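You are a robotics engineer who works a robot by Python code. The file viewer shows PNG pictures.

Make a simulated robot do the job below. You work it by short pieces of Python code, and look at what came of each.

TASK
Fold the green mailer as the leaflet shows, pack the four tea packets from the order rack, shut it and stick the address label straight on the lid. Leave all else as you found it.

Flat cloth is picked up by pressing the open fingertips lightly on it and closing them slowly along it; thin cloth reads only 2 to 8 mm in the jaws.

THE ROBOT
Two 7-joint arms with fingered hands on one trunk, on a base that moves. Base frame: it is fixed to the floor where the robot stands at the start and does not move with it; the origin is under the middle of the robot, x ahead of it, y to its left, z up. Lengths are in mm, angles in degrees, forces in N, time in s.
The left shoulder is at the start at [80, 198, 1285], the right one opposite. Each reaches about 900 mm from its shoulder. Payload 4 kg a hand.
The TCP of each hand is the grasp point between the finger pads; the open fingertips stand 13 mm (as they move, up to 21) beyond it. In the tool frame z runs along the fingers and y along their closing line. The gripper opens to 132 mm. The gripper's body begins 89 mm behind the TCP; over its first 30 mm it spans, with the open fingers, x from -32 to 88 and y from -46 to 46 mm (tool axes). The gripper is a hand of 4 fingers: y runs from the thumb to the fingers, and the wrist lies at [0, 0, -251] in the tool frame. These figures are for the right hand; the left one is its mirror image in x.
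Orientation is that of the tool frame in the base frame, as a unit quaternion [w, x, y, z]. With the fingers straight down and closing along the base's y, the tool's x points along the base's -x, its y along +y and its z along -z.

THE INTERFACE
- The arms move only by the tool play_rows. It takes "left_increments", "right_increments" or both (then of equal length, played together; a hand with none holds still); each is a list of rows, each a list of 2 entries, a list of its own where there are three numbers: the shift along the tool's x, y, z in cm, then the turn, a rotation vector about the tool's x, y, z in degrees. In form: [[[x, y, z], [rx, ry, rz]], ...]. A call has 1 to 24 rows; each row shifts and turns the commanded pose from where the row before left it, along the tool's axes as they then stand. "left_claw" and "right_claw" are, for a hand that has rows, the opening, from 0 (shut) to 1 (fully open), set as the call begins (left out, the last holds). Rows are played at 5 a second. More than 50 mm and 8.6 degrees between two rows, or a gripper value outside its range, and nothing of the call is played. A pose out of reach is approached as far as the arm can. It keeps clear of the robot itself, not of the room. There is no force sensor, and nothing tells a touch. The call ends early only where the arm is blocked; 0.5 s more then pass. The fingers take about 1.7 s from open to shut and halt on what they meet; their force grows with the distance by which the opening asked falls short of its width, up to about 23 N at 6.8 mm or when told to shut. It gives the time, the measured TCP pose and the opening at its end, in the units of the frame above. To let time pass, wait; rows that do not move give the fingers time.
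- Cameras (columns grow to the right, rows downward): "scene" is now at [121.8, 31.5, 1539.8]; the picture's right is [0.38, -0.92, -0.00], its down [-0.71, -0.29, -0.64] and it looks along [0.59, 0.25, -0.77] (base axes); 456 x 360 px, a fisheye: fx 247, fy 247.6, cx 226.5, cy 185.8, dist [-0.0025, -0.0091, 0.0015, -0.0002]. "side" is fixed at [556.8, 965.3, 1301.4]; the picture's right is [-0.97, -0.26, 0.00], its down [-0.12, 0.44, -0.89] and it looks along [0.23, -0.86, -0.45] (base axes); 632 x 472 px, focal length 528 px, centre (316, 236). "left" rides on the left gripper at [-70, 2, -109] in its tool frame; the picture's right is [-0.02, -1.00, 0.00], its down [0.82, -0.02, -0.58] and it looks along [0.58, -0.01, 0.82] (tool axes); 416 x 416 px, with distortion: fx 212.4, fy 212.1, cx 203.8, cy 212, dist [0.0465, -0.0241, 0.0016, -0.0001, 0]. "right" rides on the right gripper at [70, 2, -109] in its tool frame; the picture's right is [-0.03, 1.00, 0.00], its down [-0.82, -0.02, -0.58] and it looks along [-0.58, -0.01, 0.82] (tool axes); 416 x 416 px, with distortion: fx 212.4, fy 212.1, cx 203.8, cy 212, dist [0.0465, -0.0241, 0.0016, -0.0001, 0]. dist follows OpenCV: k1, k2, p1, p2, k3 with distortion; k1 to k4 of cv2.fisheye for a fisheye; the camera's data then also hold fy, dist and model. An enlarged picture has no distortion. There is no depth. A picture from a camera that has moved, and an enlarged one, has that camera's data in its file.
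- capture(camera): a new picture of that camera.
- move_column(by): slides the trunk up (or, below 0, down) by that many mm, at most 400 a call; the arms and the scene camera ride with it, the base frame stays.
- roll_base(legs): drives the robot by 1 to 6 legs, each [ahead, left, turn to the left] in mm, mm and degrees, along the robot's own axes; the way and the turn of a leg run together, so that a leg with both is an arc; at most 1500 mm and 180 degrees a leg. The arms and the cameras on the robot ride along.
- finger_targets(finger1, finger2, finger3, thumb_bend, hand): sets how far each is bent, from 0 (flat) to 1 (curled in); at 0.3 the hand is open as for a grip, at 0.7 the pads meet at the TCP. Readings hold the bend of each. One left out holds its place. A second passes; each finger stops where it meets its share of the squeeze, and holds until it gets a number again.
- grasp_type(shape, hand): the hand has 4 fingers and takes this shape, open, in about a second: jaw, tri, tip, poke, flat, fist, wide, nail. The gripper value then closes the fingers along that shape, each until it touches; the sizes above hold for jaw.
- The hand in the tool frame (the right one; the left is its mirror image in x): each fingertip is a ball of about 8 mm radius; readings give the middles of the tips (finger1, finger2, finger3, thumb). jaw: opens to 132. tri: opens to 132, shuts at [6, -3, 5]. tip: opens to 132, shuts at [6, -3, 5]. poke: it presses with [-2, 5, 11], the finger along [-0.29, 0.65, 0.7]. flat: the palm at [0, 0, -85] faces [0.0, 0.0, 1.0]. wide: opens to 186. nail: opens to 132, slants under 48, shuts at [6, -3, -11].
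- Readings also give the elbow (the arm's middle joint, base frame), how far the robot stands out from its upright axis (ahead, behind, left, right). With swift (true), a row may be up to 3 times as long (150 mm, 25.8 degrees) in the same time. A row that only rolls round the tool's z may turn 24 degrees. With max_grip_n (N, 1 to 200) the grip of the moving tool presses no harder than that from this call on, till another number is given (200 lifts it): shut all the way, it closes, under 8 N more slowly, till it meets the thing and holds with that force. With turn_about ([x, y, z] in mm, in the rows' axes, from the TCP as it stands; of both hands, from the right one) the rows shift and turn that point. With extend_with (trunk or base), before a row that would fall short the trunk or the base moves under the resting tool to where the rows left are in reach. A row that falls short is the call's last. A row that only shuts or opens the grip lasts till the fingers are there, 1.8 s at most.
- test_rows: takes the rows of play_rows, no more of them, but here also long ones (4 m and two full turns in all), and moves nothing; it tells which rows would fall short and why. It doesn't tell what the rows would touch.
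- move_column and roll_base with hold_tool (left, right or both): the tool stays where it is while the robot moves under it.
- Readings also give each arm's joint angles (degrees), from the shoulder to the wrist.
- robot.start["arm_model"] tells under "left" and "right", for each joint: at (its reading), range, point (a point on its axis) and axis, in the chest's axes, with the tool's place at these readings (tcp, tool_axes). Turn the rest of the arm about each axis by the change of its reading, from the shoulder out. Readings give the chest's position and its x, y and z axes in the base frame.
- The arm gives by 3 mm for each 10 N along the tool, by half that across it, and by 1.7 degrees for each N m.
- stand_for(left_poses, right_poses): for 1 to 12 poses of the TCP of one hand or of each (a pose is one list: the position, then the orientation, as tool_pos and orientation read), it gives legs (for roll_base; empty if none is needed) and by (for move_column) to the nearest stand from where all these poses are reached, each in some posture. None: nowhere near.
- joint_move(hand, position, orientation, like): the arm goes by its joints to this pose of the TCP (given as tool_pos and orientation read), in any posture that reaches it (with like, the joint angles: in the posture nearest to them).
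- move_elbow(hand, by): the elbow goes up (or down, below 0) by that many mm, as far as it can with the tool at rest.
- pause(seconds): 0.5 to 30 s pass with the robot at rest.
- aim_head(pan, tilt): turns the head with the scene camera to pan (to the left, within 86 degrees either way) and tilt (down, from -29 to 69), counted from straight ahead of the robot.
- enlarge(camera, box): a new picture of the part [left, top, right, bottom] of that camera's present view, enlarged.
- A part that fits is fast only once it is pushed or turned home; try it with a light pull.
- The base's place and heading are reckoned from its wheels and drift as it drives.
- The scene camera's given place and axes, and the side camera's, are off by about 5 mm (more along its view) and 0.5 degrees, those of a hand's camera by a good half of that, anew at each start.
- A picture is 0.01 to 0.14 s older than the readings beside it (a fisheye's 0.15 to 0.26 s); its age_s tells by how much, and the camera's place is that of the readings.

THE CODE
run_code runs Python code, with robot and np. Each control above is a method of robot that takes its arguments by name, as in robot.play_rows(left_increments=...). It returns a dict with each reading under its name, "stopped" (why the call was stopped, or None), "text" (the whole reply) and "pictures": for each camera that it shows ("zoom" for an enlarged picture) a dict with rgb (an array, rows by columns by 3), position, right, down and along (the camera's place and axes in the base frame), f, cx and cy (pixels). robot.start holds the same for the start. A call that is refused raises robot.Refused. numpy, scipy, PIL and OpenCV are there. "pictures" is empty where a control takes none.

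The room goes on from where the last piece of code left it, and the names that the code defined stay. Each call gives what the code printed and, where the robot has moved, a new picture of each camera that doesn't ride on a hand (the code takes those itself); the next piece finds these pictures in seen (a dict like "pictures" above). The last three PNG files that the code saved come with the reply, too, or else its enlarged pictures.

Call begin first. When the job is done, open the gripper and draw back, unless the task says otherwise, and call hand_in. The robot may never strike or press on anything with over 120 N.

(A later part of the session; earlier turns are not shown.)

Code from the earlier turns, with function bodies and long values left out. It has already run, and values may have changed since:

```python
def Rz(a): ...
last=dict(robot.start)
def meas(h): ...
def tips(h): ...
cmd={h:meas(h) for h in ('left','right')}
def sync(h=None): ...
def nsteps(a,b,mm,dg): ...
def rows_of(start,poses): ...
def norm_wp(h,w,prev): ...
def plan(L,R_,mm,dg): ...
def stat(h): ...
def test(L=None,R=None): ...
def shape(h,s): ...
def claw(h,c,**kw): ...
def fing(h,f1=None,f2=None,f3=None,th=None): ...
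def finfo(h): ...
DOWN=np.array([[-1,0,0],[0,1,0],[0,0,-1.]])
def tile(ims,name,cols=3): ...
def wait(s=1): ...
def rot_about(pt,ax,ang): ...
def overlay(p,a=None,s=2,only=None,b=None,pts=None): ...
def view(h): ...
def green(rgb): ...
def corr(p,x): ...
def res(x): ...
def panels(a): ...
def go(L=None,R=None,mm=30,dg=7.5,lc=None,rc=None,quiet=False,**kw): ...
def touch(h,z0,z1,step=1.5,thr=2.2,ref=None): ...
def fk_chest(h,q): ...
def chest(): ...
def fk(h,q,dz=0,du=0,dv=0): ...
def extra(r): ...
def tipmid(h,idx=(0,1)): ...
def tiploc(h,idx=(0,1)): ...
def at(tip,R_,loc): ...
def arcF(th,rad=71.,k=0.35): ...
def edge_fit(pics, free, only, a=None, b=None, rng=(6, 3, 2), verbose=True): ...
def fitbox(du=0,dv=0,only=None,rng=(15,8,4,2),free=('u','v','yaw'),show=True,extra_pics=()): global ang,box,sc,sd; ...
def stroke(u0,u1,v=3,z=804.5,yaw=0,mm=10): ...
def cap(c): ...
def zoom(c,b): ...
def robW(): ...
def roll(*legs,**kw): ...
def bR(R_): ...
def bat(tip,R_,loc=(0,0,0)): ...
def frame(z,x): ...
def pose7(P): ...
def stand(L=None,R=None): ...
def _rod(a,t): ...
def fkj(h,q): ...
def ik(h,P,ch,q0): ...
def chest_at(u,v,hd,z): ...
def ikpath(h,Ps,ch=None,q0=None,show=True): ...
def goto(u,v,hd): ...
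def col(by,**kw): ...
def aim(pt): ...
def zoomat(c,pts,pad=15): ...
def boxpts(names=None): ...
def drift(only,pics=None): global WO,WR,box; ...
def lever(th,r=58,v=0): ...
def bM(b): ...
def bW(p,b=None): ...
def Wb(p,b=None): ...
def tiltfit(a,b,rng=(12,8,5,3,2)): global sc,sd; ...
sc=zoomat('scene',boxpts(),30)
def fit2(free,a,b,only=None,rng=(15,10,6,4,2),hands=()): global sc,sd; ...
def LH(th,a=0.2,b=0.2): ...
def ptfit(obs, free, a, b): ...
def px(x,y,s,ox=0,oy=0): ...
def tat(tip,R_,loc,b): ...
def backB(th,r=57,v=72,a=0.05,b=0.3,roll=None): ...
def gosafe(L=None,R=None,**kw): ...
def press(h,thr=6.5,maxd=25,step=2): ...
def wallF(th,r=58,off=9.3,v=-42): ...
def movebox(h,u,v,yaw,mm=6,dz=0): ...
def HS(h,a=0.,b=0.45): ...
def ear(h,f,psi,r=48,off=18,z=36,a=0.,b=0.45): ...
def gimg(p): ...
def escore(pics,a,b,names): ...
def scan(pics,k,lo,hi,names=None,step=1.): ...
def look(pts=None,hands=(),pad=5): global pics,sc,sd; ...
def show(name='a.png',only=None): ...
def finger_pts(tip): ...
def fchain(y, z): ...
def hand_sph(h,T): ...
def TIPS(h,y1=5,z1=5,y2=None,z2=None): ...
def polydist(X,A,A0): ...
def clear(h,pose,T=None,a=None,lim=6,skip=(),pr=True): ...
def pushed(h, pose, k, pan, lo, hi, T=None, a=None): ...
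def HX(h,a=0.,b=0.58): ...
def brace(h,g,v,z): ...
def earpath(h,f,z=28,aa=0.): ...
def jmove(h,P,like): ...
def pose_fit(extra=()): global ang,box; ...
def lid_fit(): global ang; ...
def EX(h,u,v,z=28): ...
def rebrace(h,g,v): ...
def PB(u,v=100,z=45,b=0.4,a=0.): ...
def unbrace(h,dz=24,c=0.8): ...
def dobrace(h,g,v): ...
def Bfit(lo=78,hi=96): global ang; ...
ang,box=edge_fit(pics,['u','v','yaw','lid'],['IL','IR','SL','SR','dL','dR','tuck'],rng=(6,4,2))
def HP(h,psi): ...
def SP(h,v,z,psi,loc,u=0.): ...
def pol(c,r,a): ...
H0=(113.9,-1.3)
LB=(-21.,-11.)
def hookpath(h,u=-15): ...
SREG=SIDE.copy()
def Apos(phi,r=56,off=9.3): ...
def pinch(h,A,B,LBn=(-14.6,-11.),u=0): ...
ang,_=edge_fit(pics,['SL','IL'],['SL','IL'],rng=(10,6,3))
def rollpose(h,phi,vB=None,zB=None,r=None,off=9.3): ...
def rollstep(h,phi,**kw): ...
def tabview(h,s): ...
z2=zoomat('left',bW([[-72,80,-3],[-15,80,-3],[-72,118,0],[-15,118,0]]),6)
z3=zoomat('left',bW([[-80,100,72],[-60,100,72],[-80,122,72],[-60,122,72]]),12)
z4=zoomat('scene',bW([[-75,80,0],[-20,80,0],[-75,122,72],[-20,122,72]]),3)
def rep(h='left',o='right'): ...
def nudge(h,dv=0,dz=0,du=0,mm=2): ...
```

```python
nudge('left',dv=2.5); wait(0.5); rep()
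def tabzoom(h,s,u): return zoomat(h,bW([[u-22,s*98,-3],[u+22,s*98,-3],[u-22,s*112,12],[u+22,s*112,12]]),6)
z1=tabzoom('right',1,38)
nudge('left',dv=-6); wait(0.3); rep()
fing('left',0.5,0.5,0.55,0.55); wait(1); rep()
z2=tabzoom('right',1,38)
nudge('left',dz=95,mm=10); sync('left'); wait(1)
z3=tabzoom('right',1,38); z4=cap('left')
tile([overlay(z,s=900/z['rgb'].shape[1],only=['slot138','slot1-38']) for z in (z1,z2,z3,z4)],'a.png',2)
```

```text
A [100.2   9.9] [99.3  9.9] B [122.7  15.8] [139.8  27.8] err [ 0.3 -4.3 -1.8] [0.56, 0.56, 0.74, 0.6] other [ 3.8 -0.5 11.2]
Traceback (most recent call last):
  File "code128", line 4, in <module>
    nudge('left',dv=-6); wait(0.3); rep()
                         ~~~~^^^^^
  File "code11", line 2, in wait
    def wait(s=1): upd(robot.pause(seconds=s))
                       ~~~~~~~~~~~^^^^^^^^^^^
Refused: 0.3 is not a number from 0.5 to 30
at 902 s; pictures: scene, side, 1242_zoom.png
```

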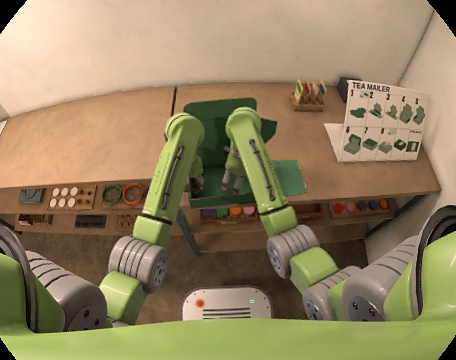

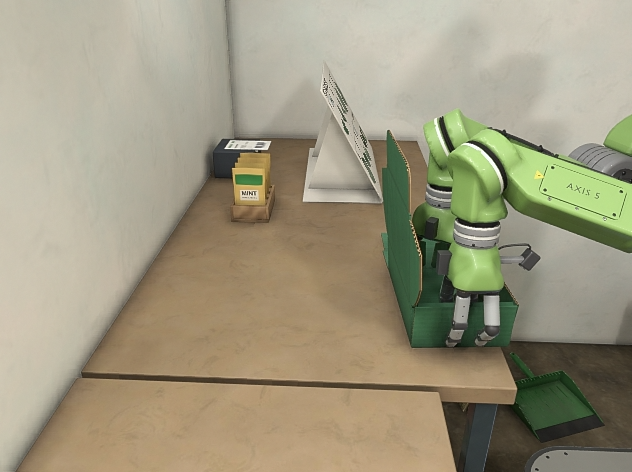

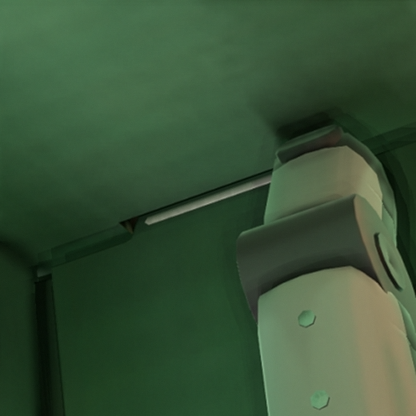

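```python
rep()
fing('left',0.48,0.48,0.55,0.55); wait(1); rep()
z2=tabzoom('right',1,38)
nudge('left',dz=85,mm=10); sync('left'); wait(1)
go(L=[SP('left',70,105,100,(0,5))],mm=10)
z3=tabzoom('right',1,38); z4=tabzoom('left',1,-38); z5=cap('left')
tile([overlay(z,s=900/z['rgb'].shape[1],only=[]) for z in (z2,z3,z4,z5)],'a.png',2)
```

```text
A [100.7   9.8] [99.9 10.4] B [121.9  14.7] [136.8  27. ] err [-0.5 -1.4 -2.6] [0.58, 0.58, 0.74, 0.6] other [ 3.7 -0.4 11.2]
A [81.3 12.2] [82.5 11.5] B [159.2  22.5] [159.5  21.2] err [-1.5 -0.7 -2.1] [0.48, 0.48, 0.55, 0.55] other [ 4.  -0.6 11.5]
left p [-138.7   58.9  912.9] err [-0.1  0.8  0.5] rot [ 0.3 -0.1 -0.1] open 62.2 t 910.0
at 910 s; pictures: scene, side, a.png
```

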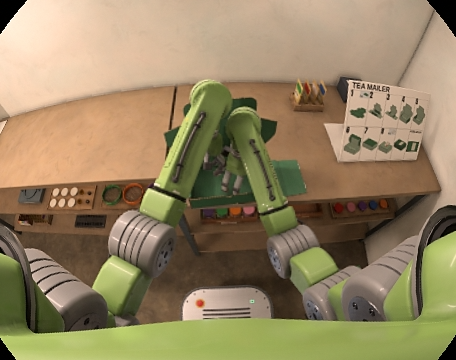

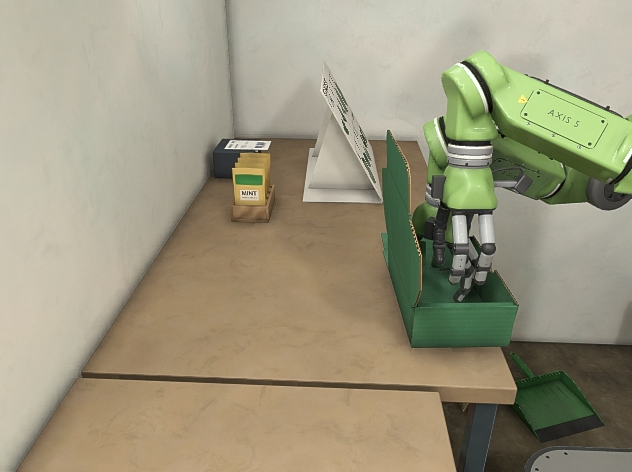

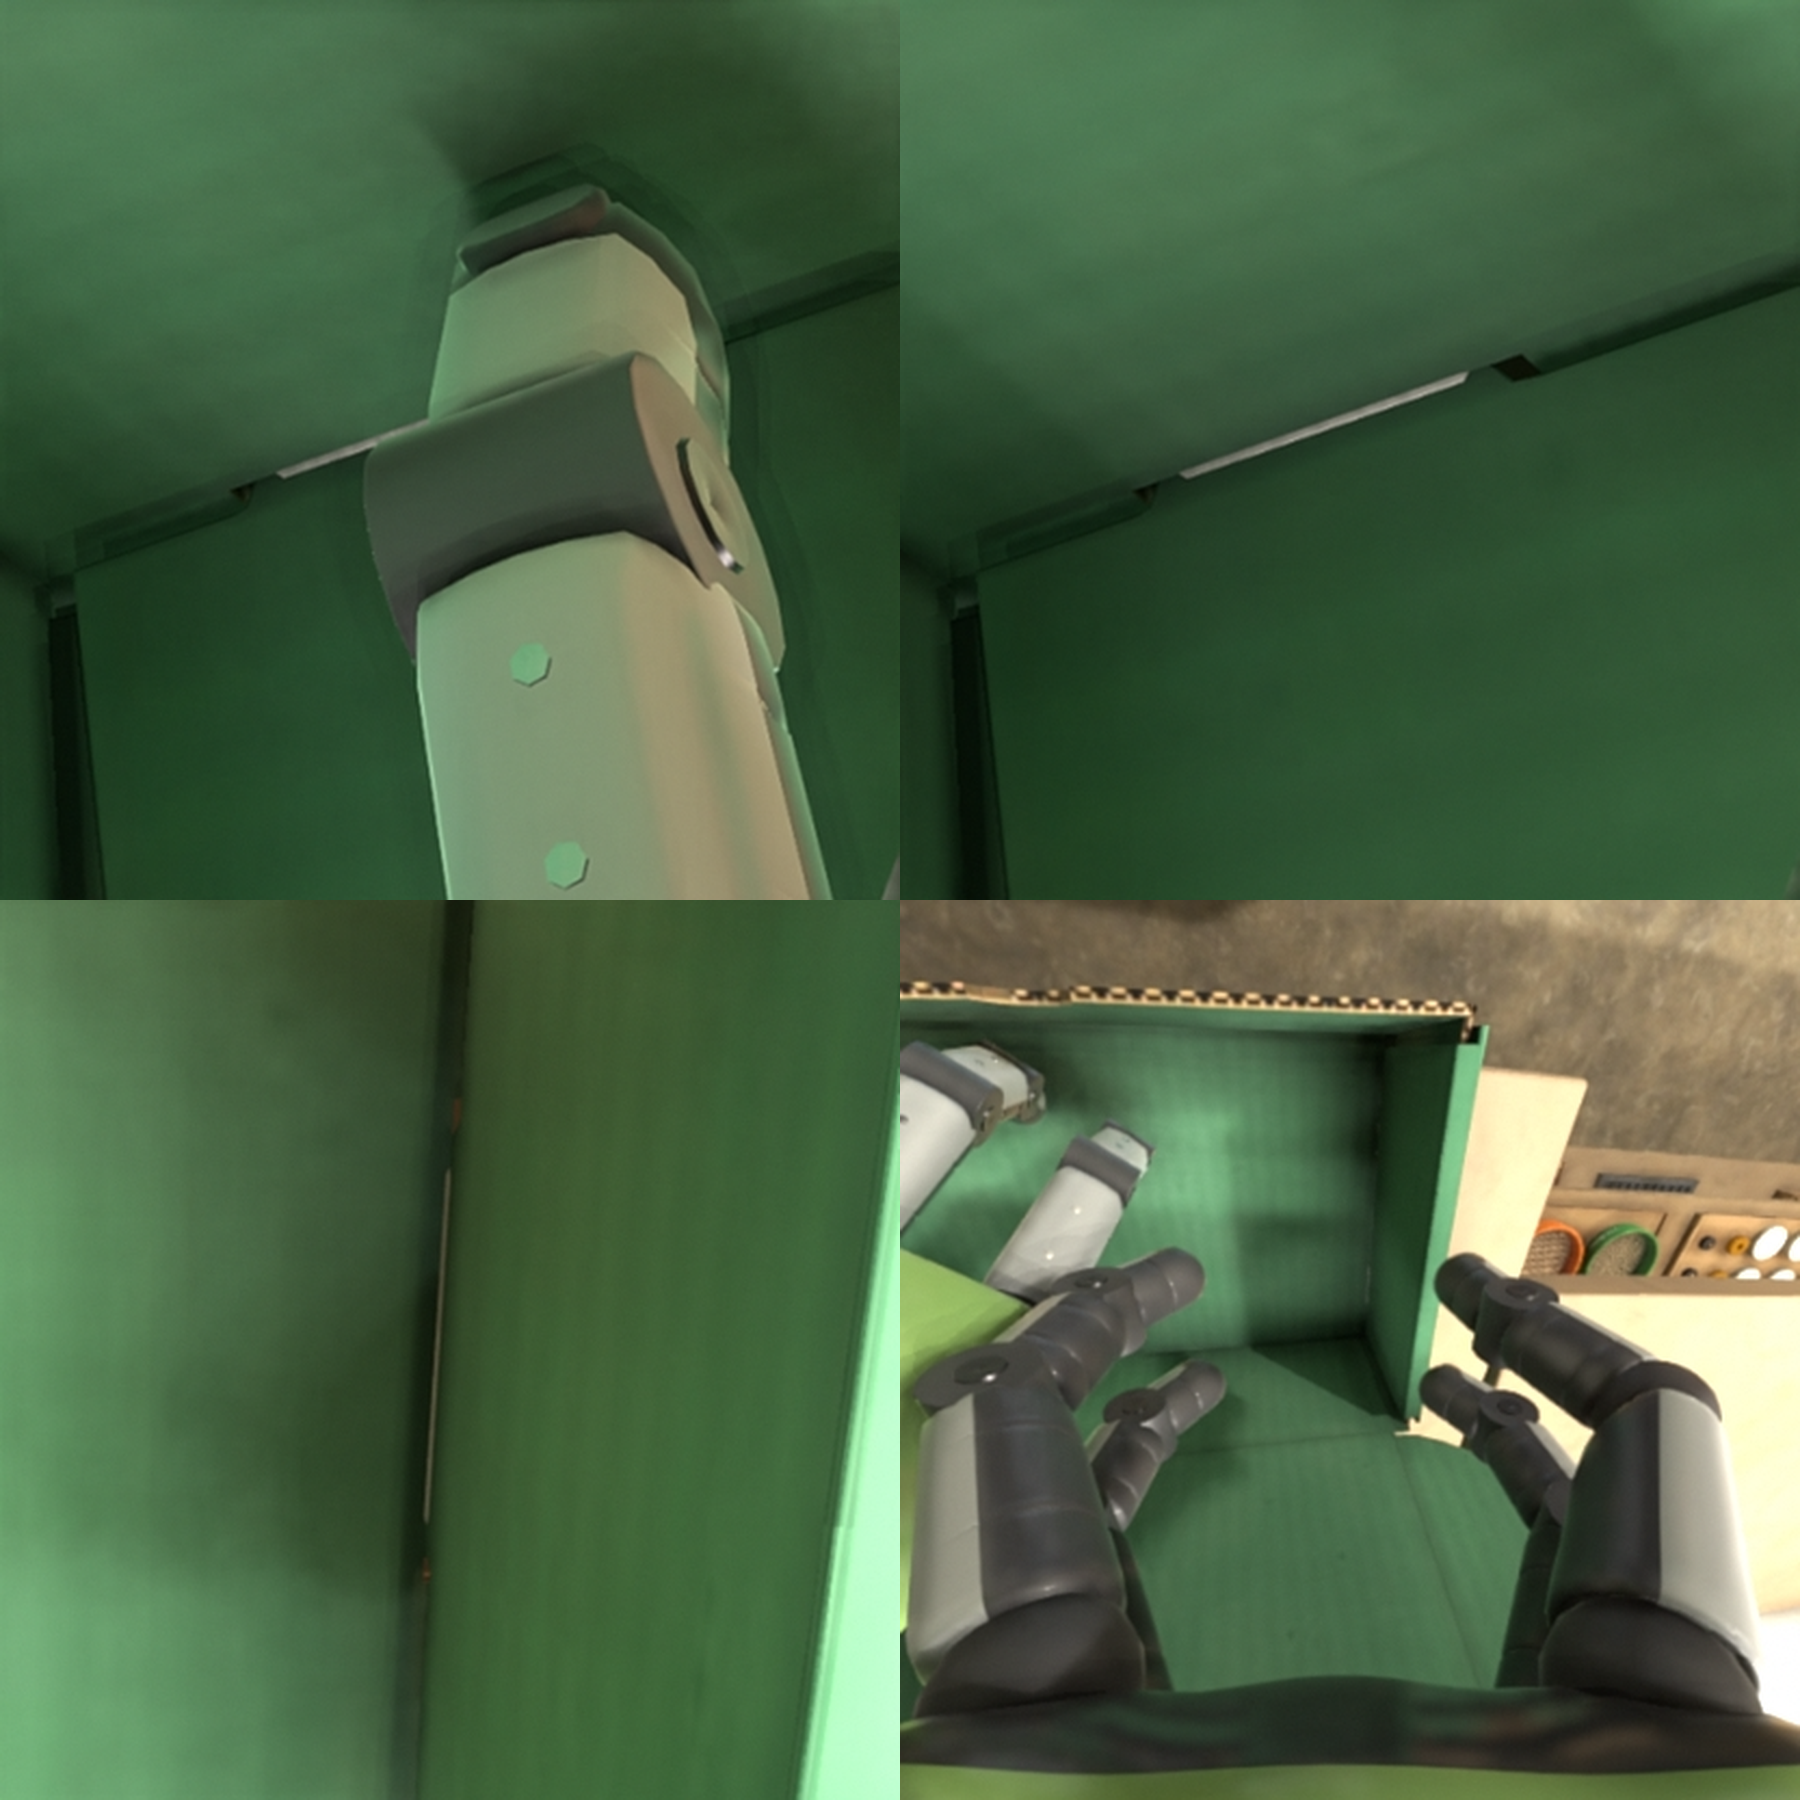

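```python
go(L=[SP('left',111,110,90,(0,5))],mm=15,quiet=True); shape('left','jaw'); claw('left',0.35); wait(1.5); sync('left')
unbrace('right',dz=30,c=0.5)
gosafe(R=[brace('right',55,-42,110),bat([-40,-170,170],Rz(10)@DOWN,[0,0,5])],mm=20)
go(L=[SP('left',111.5,40,90,(0,5))],mm=10)
claw('left',0,max_grip_n=12); wait(1.5); finfo('left'); stat('left')
ang.update(SL=89,IL=180)
test(L=[(Rz(-25)@(cmd['left'][0]-[box['u'],box['v'],0])+[-140,-10,0],Rz(-25)@cmd['left'][1])])
look(); show()
```

```text
Traceback (most recent call last):
  File "code130", line 3, in <module>
    gosafe(R=[brace('right',55,-42,110),bat([-40,-170,170],Rz(10)@DOWN,[0,0,5])],mm=20)
    ~~~~~~^^^^^^^^^^^^^^^^^^^^^^^^^^^^^^^^^^^^^^^^^^^^^^^^^^^^^^^^^^^^^^^^^^^^^^^^^^^^^
  File "code66", line 6, in gosafe
    if 'every row' not in r['text']: raise RuntimeError(r['text'])
                                     ^^^^^^^^^^^^^^^^^^^^^^^^^^^^^
RuntimeError: right hand would fall short: row 5 (row 5: joint 3, 6 at its end (1 is at the shoulder); short by 50.0 mm and 16.0 degrees; the last pose is in reach with the trunk moved by 50.0 mm; with extend_with the robot looks for a place from which the rows are in reach)
right fingertips at the last pose, as now bent (base frame): [[521.0, 53.0, 972.0], [553.0, 69.0, 972.0], [589.0, 1.0, 972.0], [557.0, -17.0, 972.0]]
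at 918 s; pictures: scene, side
```

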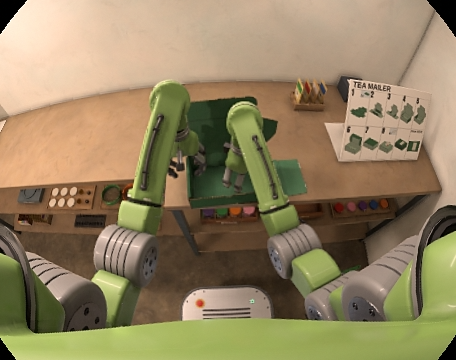

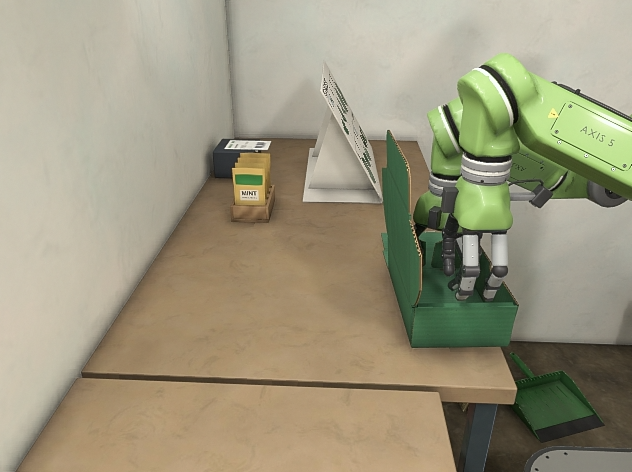

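```python
gosafe(R=[brace('right',55,-42,100),bat([-20,-150,110],Rz(10)@HP('right',70),[0,0,5]),bat([-60,-330,110],Rz(-10)@HP('right',50),[0,0,5])],mm=20)
b0=dict(box); box.update(u=-140,v=-10,yaw=-20)
LA=(74.,5.)
def pushpath(h): return [SP(h,250,100,25,LA),SP(h,*pol(H0,134,46),25,LA)]+[SP(h,*pol(H0,134,c),p,LA) for c,p in ((55,24),(65,23),(75,22),(85,21),(92,20))]+[SP(h,*Apos(20),19.5,LA),SP(h,*Apos(32),19,LA)]
allR=hookpath('right',-20)[::3]+pushpath('right')[::4]+[rollpose('right',p)[0] for p in (60,100,140,180)]
for ch in (chest(),chest_at(-660,60,-10,1257)):
    print(ch[0]); ikpath('right',allR,ch); ikpath('left',[SP('left',111.5,40,90,(0,5)),brace('left',-55,42,100),brace('left',-55,42,8)],ch)
box=b0
```

```text
right p [-165.  -349.8  916. ] err [ 0.5 -1.9 -0.3] rot [ 0.4 -0.2  0. ] open 65.0 t 923.0
[-615.     3.7 1284.9]
[  50.  -31.   74.   37.  106. -142.  -60.] e 0.0 J3 [-605. -129. 1139.] J4 [-515. -238. 1042.] J6 [-327. -466.  958.]
[  42.  -33.   68.   45.  100. -129.  -64.] e 0.1 J3 [-619. -132. 1143.] J4 [-526. -217. 1026.] J6 [-309. -416.  937.]
[  44.  -37.   78.   40.  118. -140.  -54.] e 0.2 J3 [-623. -124. 1149.] J4 [-525. -220. 1046.] J6 [-313. -427.  964.]
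[  40.  -41.   83.   38.  131. -138.  -51.] e 0.2 J3 [-634. -124. 1156.] J4 [-529. -213. 1055.] J6 [-304. -403.  964.]
[  52.  -21.   68.   32.  117. -148.  -55.] e 0.0 J3 [-588. -148. 1126.] J4 [-497. -263. 1037.] J6 [-316. -493.  944.]
[  37.  -33.   70.   46.  112. -129.  -56.] e 0.4 J3 [-623. -139. 1142.] J4 [-519. -218. 1030.] J6 [-282. -399.  958.]
[  27.  -34.   67.   49.  109. -116.  -61.] e 0.1 J3 [-633. -151. 1144.] J4 [-526. -207. 1022.] J6 [-262. -345.  946.]
[  22.  -38.   71.   55.   95. -110.  -57.] e 0.1 J3 [-646. -156. 1150.] J4 [-533. -202. 1029.] J6 [-251. -315.  983.]
[   8.  -41.   79.   61.   69. -110.  -40.] e 0.2 J3 [-659. -179. 1156.] J4 [-528. -198. 1046.] J6 [-224. -241. 1056.]
[  -7.  -34.   82.   53.   50. -119.  -22.] e 0.0 J3 [-645. -205. 1144.] J4 [-496. -188. 1059.] J6 [-192. -153. 1084.]
[ -16.  -24.   82.   41.   40. -128.   -9.] e 0.0 J3 [-617. -213. 1130.] J4 [-462. -169. 1070.] J6 [-167.  -84. 1078.]
[ -13.   -1.   56.   50.   50. -134.  -47.] e 0.3 J3 [-552.  201. 1116.] J4 [-397.  165. 1050.] J6 [-102.   95. 1099.]
[ -22.   -0.   61.   53.   63. -152.  -80.] e 0.2 J3 [-550.  201. 1116.] J4 [-398.  139. 1067.] J6 [-126.   30. 1159.]
[ -22.    4.   40.   62.   50. -134.  -94.] e 0.0 J3 [-539.  196. 1116.] J4 [-407.  143. 1020.] J6 [-126.   30. 1067.]
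[-644.2   57.2 1257. ]
[  38.  -11.   66.   28.  108. -142.  -56.] e 0.0 J3 [-634. -126. 1091.] J4 [-528. -244. 1026.] J6 [-327. -466.  958.]
[  31.  -15.   63.   35.  102. -131.  -59.] e 0.1 J3 [-646. -121. 1094.] J4 [-534. -219. 1008.] J6 [-309. -416.  937.]
[  33.  -17.   72.   30.  119. -140.  -50.] e 0.1 J3 [-649. -116. 1096.] J4 [-533. -223. 1028.] J6 [-313. -427.  964.]
[  29.  -21.   76.   27.  132. -138.  -47.] e 0.1 J3 [-659. -112. 1099.] J4 [-535. -213. 1035.] J6 [-304. -403.  964.]
[  39.   -1.   57.   25.  117. -146.  -53.] e 0.0 J3 [-614. -148. 1088.] J4 [-509. -269. 1026.] J6 [-316. -493.  944.]
[  27.  -14.   64.   35.  114. -131.  -52.] e 0.0 J3 [-645. -125. 1093.] J4 [-523. -217. 1015.] J6 [-282. -399.  958.]
[  19.  -16.   62.   39.  111. -120.  -56.] e 0.1 J3 [-653. -127. 1094.] J4 [-525. -198. 1005.] J6 [-262. -345.  946.]
[  15.  -19.   66.   44.   98. -116.  -52.] e 0.1 J3 [-664. -126. 1097.] J4 [-529. -188. 1010.] J6 [-251. -315.  983.]
[   3.  -22.   74.   49.   74. -119.  -37.] e 0.1 J3 [-673. -135. 1100.] J4 [-522. -171. 1027.] J6 [-224. -241. 1056.]
[ -10.  -16.   76.   45.   54. -126.  -24.] e 0.0 J3 [-660. -149. 1095.] J4 [-496. -151. 1042.] J6 [-192. -153. 1084.]
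[ -18.   -8.   73.   36.   42. -132.  -14.] e 0.4 J3 [-636. -153. 1090.] J4 [-470. -129. 1052.] J6 [-167.  -84. 1078.]
[  -8.   -0.   61.   47.   53. -138.  -39.] e 0.0 J3 [-545.  240. 1089.] J4 [-388.  189. 1039.] J6 [-102.   95. 1099.]
[ -17.    3.   65.   47.   67. -155.  -72.] e 0.2 J3 [-537.  236. 1089.] J4 [-386.  160. 1060.] J6 [-126.   30. 1159.]
[ -17.    6.   42.   60.   53. -139.  -85.] e 0.0 J3 [-529.  232. 1090.] J4 [-395.  165. 1006.] J6 [-126.   30. 1067.]
at 923 s; pictures: scene, side
```

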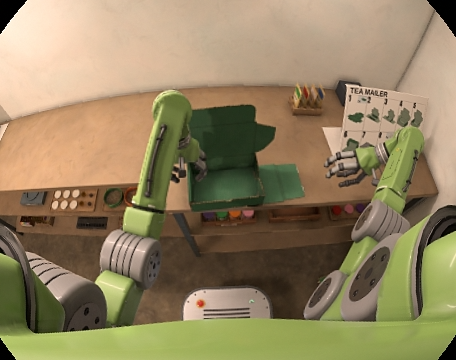

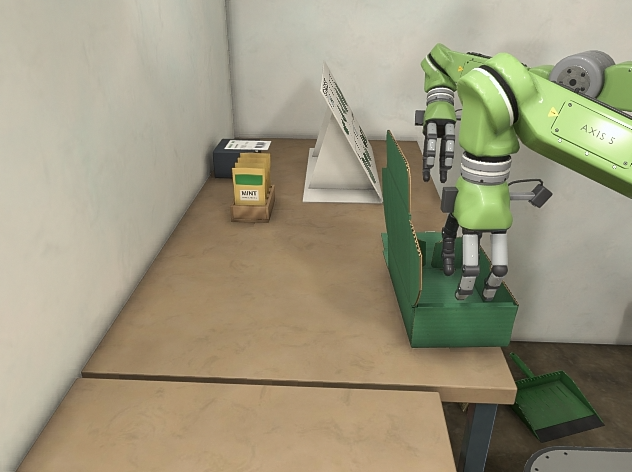

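```python
go(L=[SP('left',111.5,42,90,(0,5))],mm=10)
claw('left',0,max_grip_n=12); wait(1.5); finfo('left'); stat('left')
ang.update(SL=89,IL=180)
movebox('left',-140,-10,-20,mm=6)
claw('left',0.35); wait(1); go(L=[SP('left',111.5,105,90,(0,5))],mm=15,max_grip_n=200); sync('left')
LOW=np.array([[-80,-270,0],[-80,125,0],[90,125,0],[90,-270,0],[90,-170,200],[90,170,200]])
look(); show()
```

```text
left p [-143.   101.4  850.7] err [-0.9  1.1  1.2] rot [ 0.   0.1 -0. ] open 46.3 t 925.6
left jaw 5.3 [0.69, 0.69, 0.69, 0.68] [[-17.5, 9.9, 5.2], [17.7, 9.7, 4.7], [17.2, -10.0, 5.5], [-19.0, -10.0, 5.3]]
left p [-143.2  101.4  850.3] err [-1.1  1.2  0.8] rot [ 0.3  0.4 -0. ] open 5.3 t 929.0
left p [-102.1   95.7  851.9] err [-0.3  1.   2.4] rot [-0.  -0.1  0.1] open 5.5 t 932.1
left p [-103.3   95.5  912.6] err [-1.5  0.7  0.1] rot [-0.2 -0.2  0.1] open 44.6 t 936.0
at 936 s; pictures: scene, side, a.png
```

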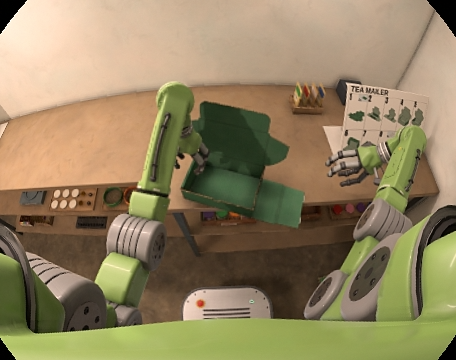

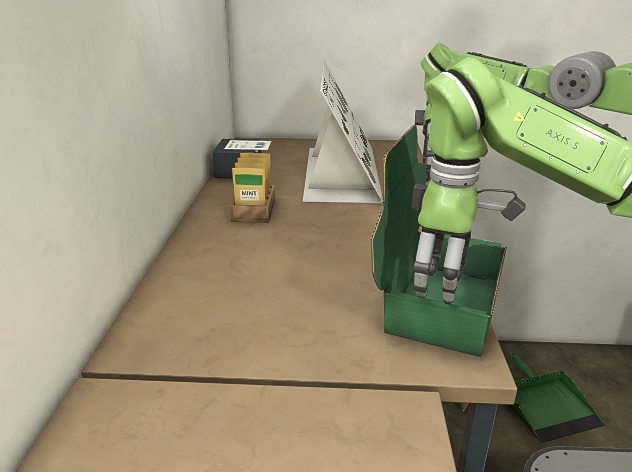

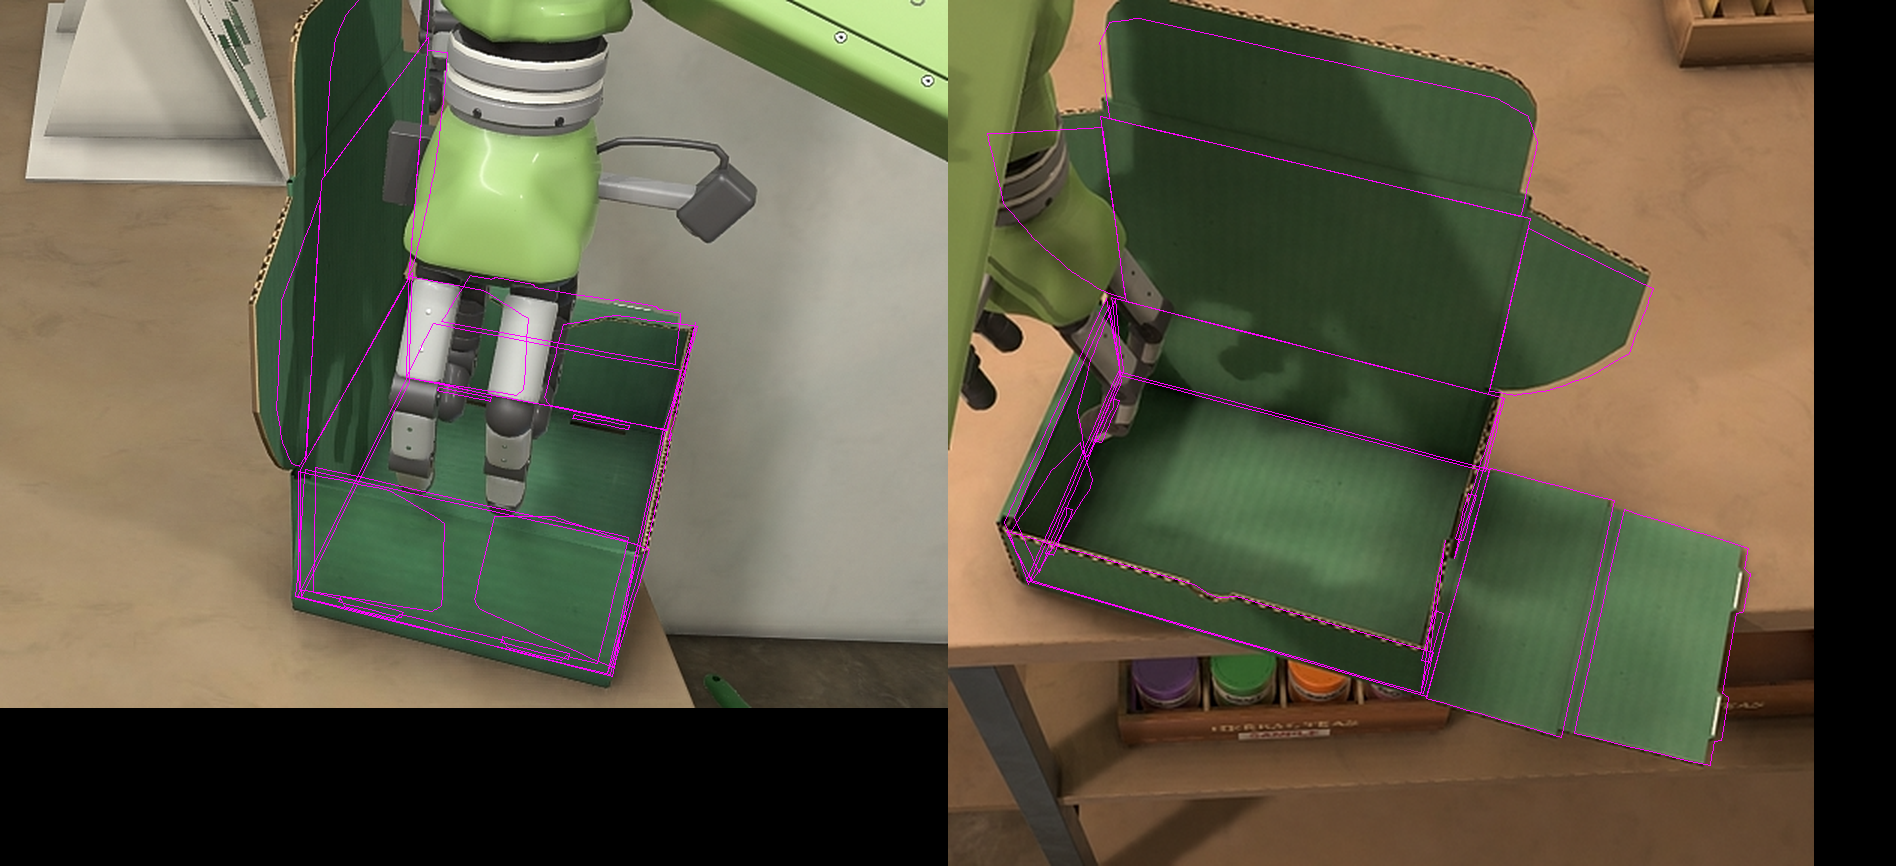

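```python
go(L=[SP('left',111.5,120,90,(0,5),u=-20)],mm=15,quiet=True)
roll([-23,53,0],[0,0,-10]); aim(bW([0,-60,30]))
ang.update(B=86,lid=-3,eFL=90,eBL=90)
look(); show()
```

```text
robot (array([-657. ,   59.8]), np.float64(-10.48469967602875))
at 940 s; pictures: scene, side, a.png
```

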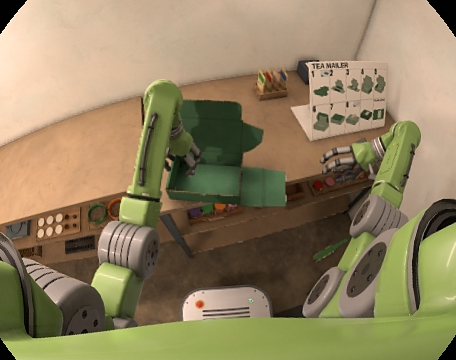

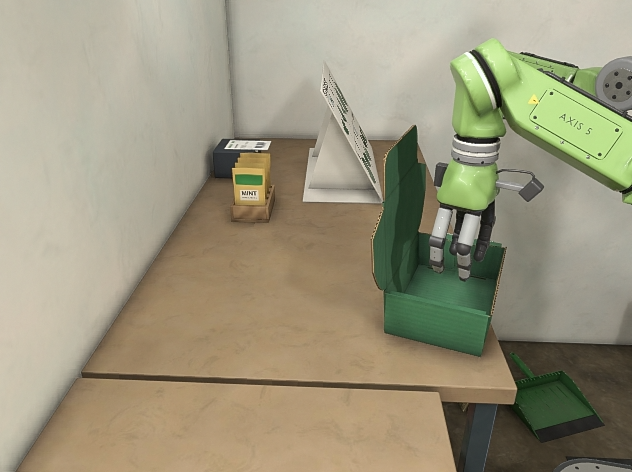

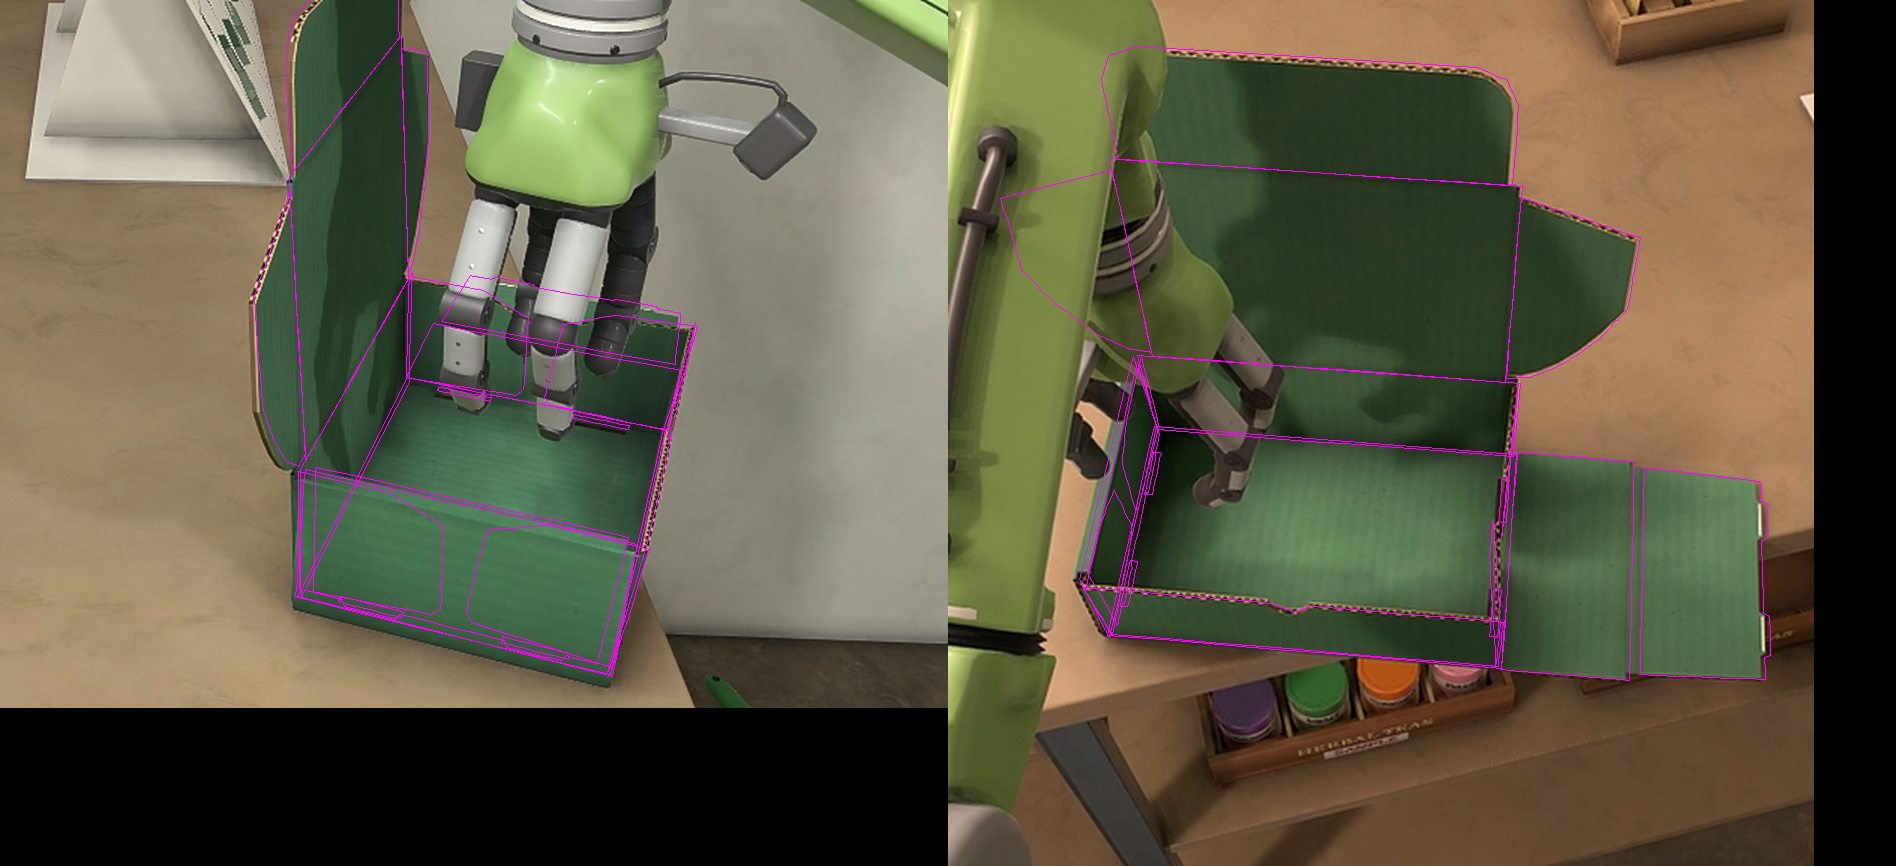

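```python
claw('left',0.5)
gosafe(L=[brace('left',-20,42,100),brace('left',-55,40,90),brace('left',-55,40,25)],mm=15); sync('left')
shape('right','nail'); claw('right',0.2); wait(1.5); fing('right',0.2,0.2); wait(2.5); finfo('right')
gosafe(R=[SP('right',320,70,32,LB,-20)],mm=20); sync('right')
look(hands=['left','right'])
for ps in ([sc],[sc,pics[2],pics[3]]):
    a_,b_=edge_fit(ps,['u','v','yaw'],['IR','SR'],rng=(6,4,2))
show()
```

```text
left p [-127.2   28.2  830.8] err [-0.9  0.7 -1.7] rot [ 0.  -0.2  0. ] open 65.8 t 944.3
right fingers 91.1 [0.2, 0.25, 0.68, 0.43] [[17.5, 84.1, 1.0], [-17.7, 80.7, 1.9], [-17.4, -21.6, -10.8], [17.9, -22.5, -9.3]]
right p [-259.1 -283.2  884.2] err [ 2.2  1.4 -0.3] rot [ 0.2 -0.1 -0.1] open 91.8 t 955.1
{'u': -139.8, 'v': -6.7, 'yaw': -19.6} n [84] med 0.29
{'u': -138.6, 'v': -6.3, 'yaw': -19.9} n [87, 0, 53] med 0.23
at 955 s; pictures: scene, side, a.png
```

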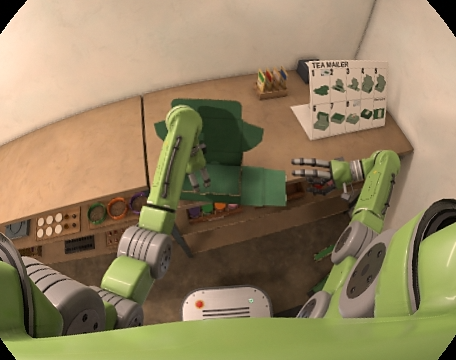

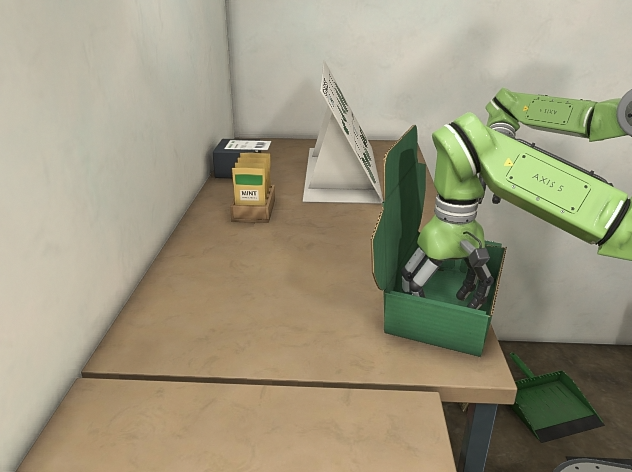

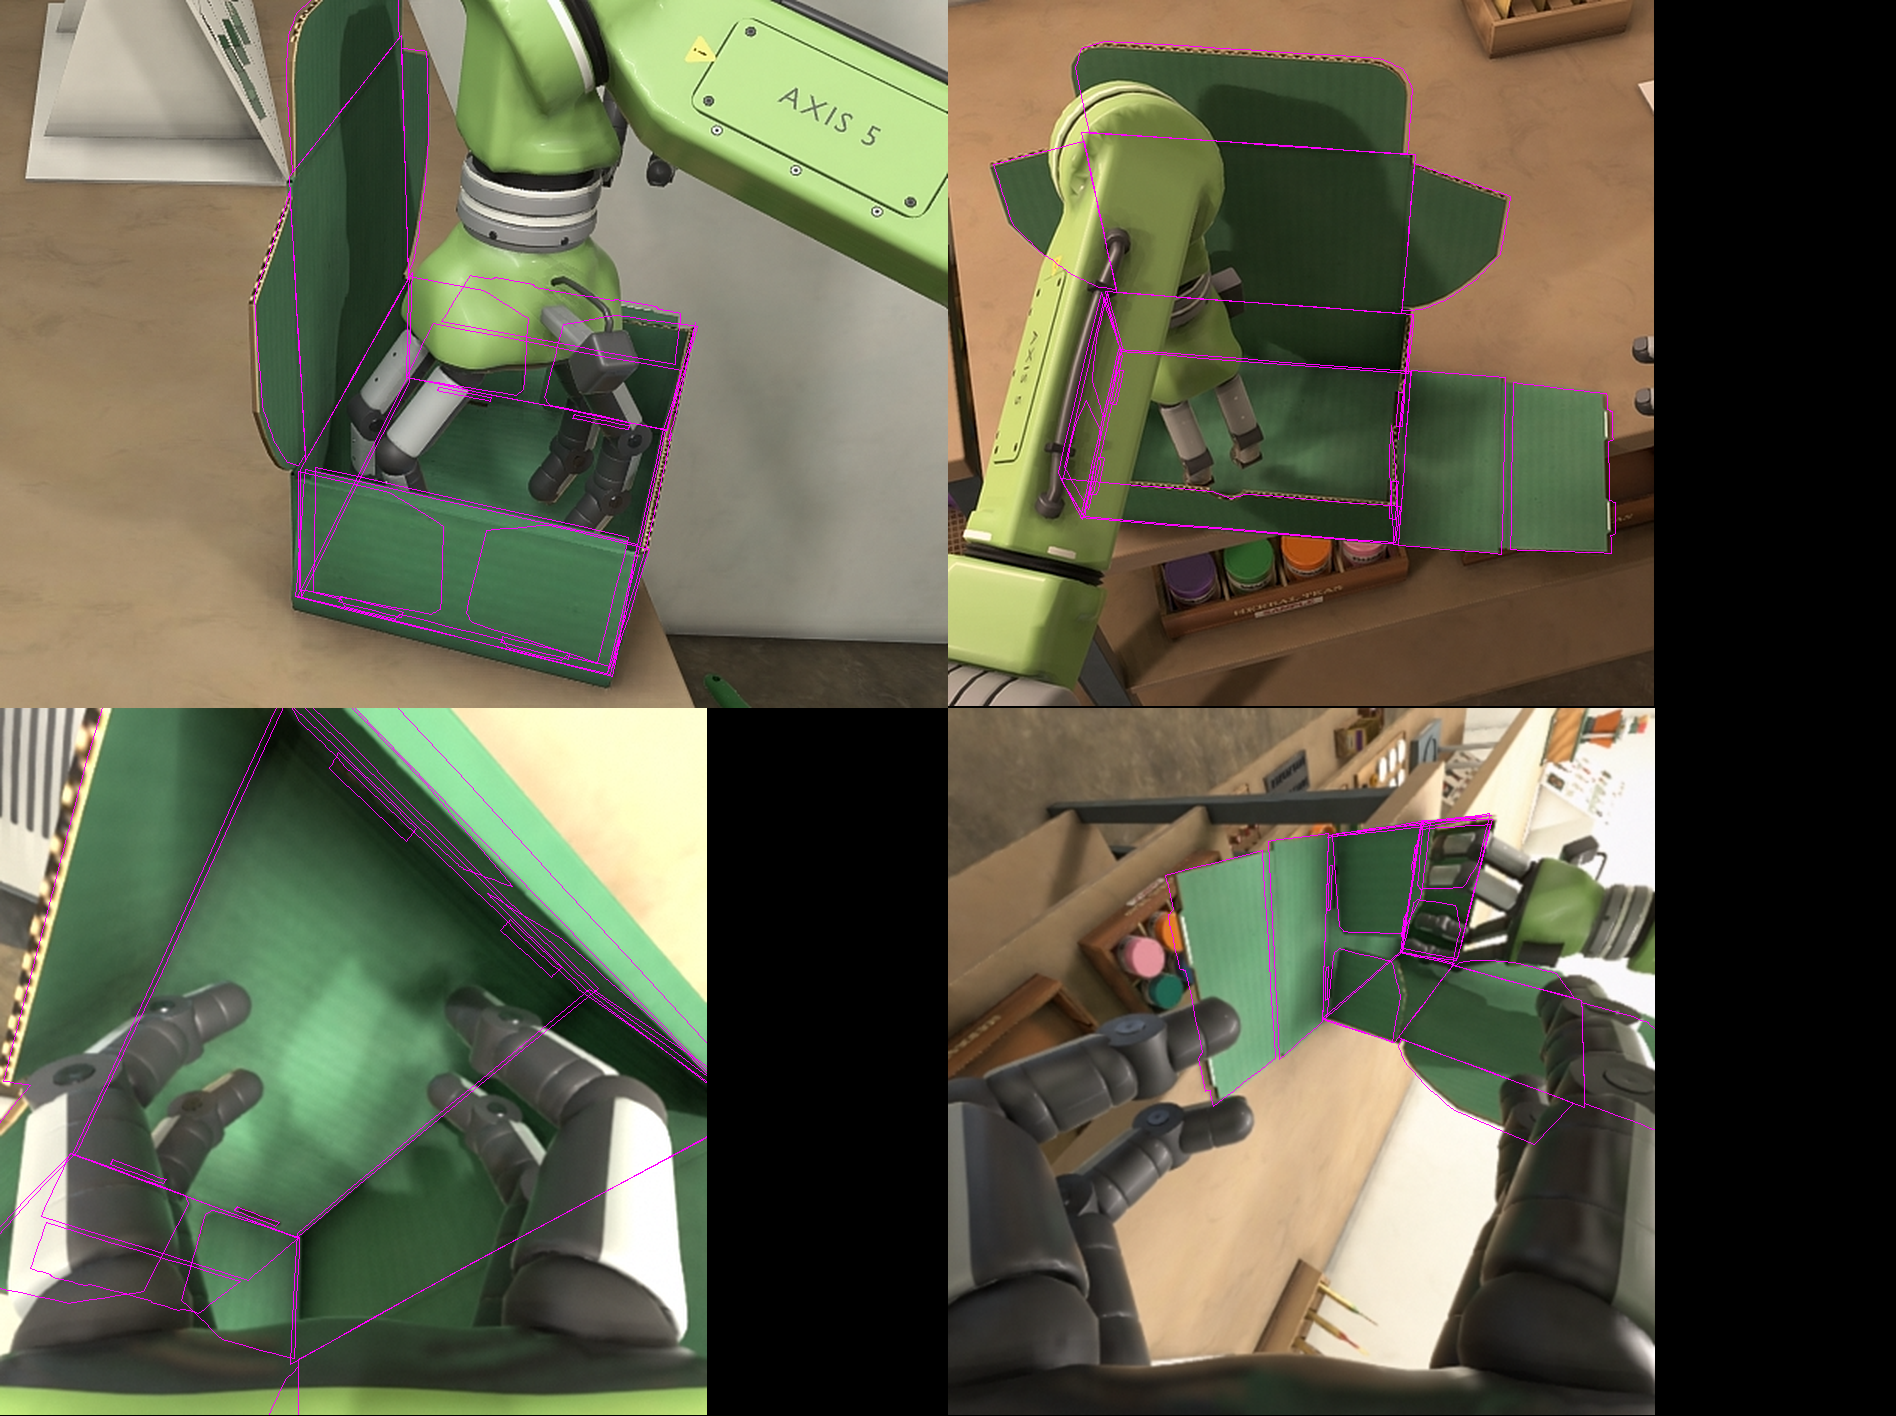

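```python
box.update(u=-139,v=-7.3,yaw=-19.8)
scan(pics[1:],'eBR',70,110); scan(pics[1:],'eFR',70,110)
clear('left',brace('left',-55,36,7),TIPS('left',48,5),lim=10)
go(L=[brace('left',-55,36,18)],lc=0.6,quiet=True); wait(0.7); sync('left'); go(L=[brace('left',-55,36,13)],quiet=True); press('left',7); print(Wb(tips('left')))
Ps=hookpath('right',-22); T=last['right_fingertips']
for P in Ps[:4]: clear('right',P,T,lim=25)
gosafe(R=Ps[:2],mm=15); sync('right')
go(R=[Ps[2]],mm=8); print(Wb(tips('right')))
SREG_R=SREG*[1,-1,1]
look(SREG_R,hands=['right']); show()
```

```text
eBR 105.7 score 2.5 median 2.1
eFR 96.4 score 2.7 median 0.7
  base -1.0 f1distTIP [-50.  23.  -1.] [ 0.  0. -1.]; F 4.0 f1mid [-75.  16.  23.] [-1.  -0.  -0.1]; B 3.3 f3prox [77. 58. 59.] [ 1.  -0.  -0.1]; lid 6.7 f3prox [77. 58. 69.] [ 0.8 -0.   0.5]; table 1.5 f1distTIP 
[(818.5, -0.1), (816.5, 1.1), (814.5, 2.8), (812.5, 4.6), (810.5, 6.2), (808.5, 8.1)]
[[-47.   22.4   9.2]
 [-27.1  -6.9   8.9]
 [ 50.4  47.5   9. ]
 [ 30.1  78.5   8.4]]
  
  IR 22.0 f4distTIP [ -40. -267.   -1.] [0.  0.8 0.7]
  IR 9.3 f4distTIP [ -40. -247.   -1.] [ 0. -0.  1.]
  IR -0.1 f4distTIP [ -40. -247.   -1.] [0. 0. 1.]
right p [-252.8 -253.8  792.2] err [-1.8 -0.3 -0.3] rot [-0.2 -0.2 -0.2] open 91.8 t 962.5
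right p [-235.3 -212.3  795.1] err [1.2 0.7 0.6] rot [-0.4  0.1  0.3] open 91.8 t 964.0
[[ -39.4 -180.7   64.4]
 [  -3.2 -178.9   63.8]
 [  -3.6 -246.1  -19.8]
 [ -39.1 -246.2  -19.2]]
at 964 s; pictures: scene, side, a.png
```

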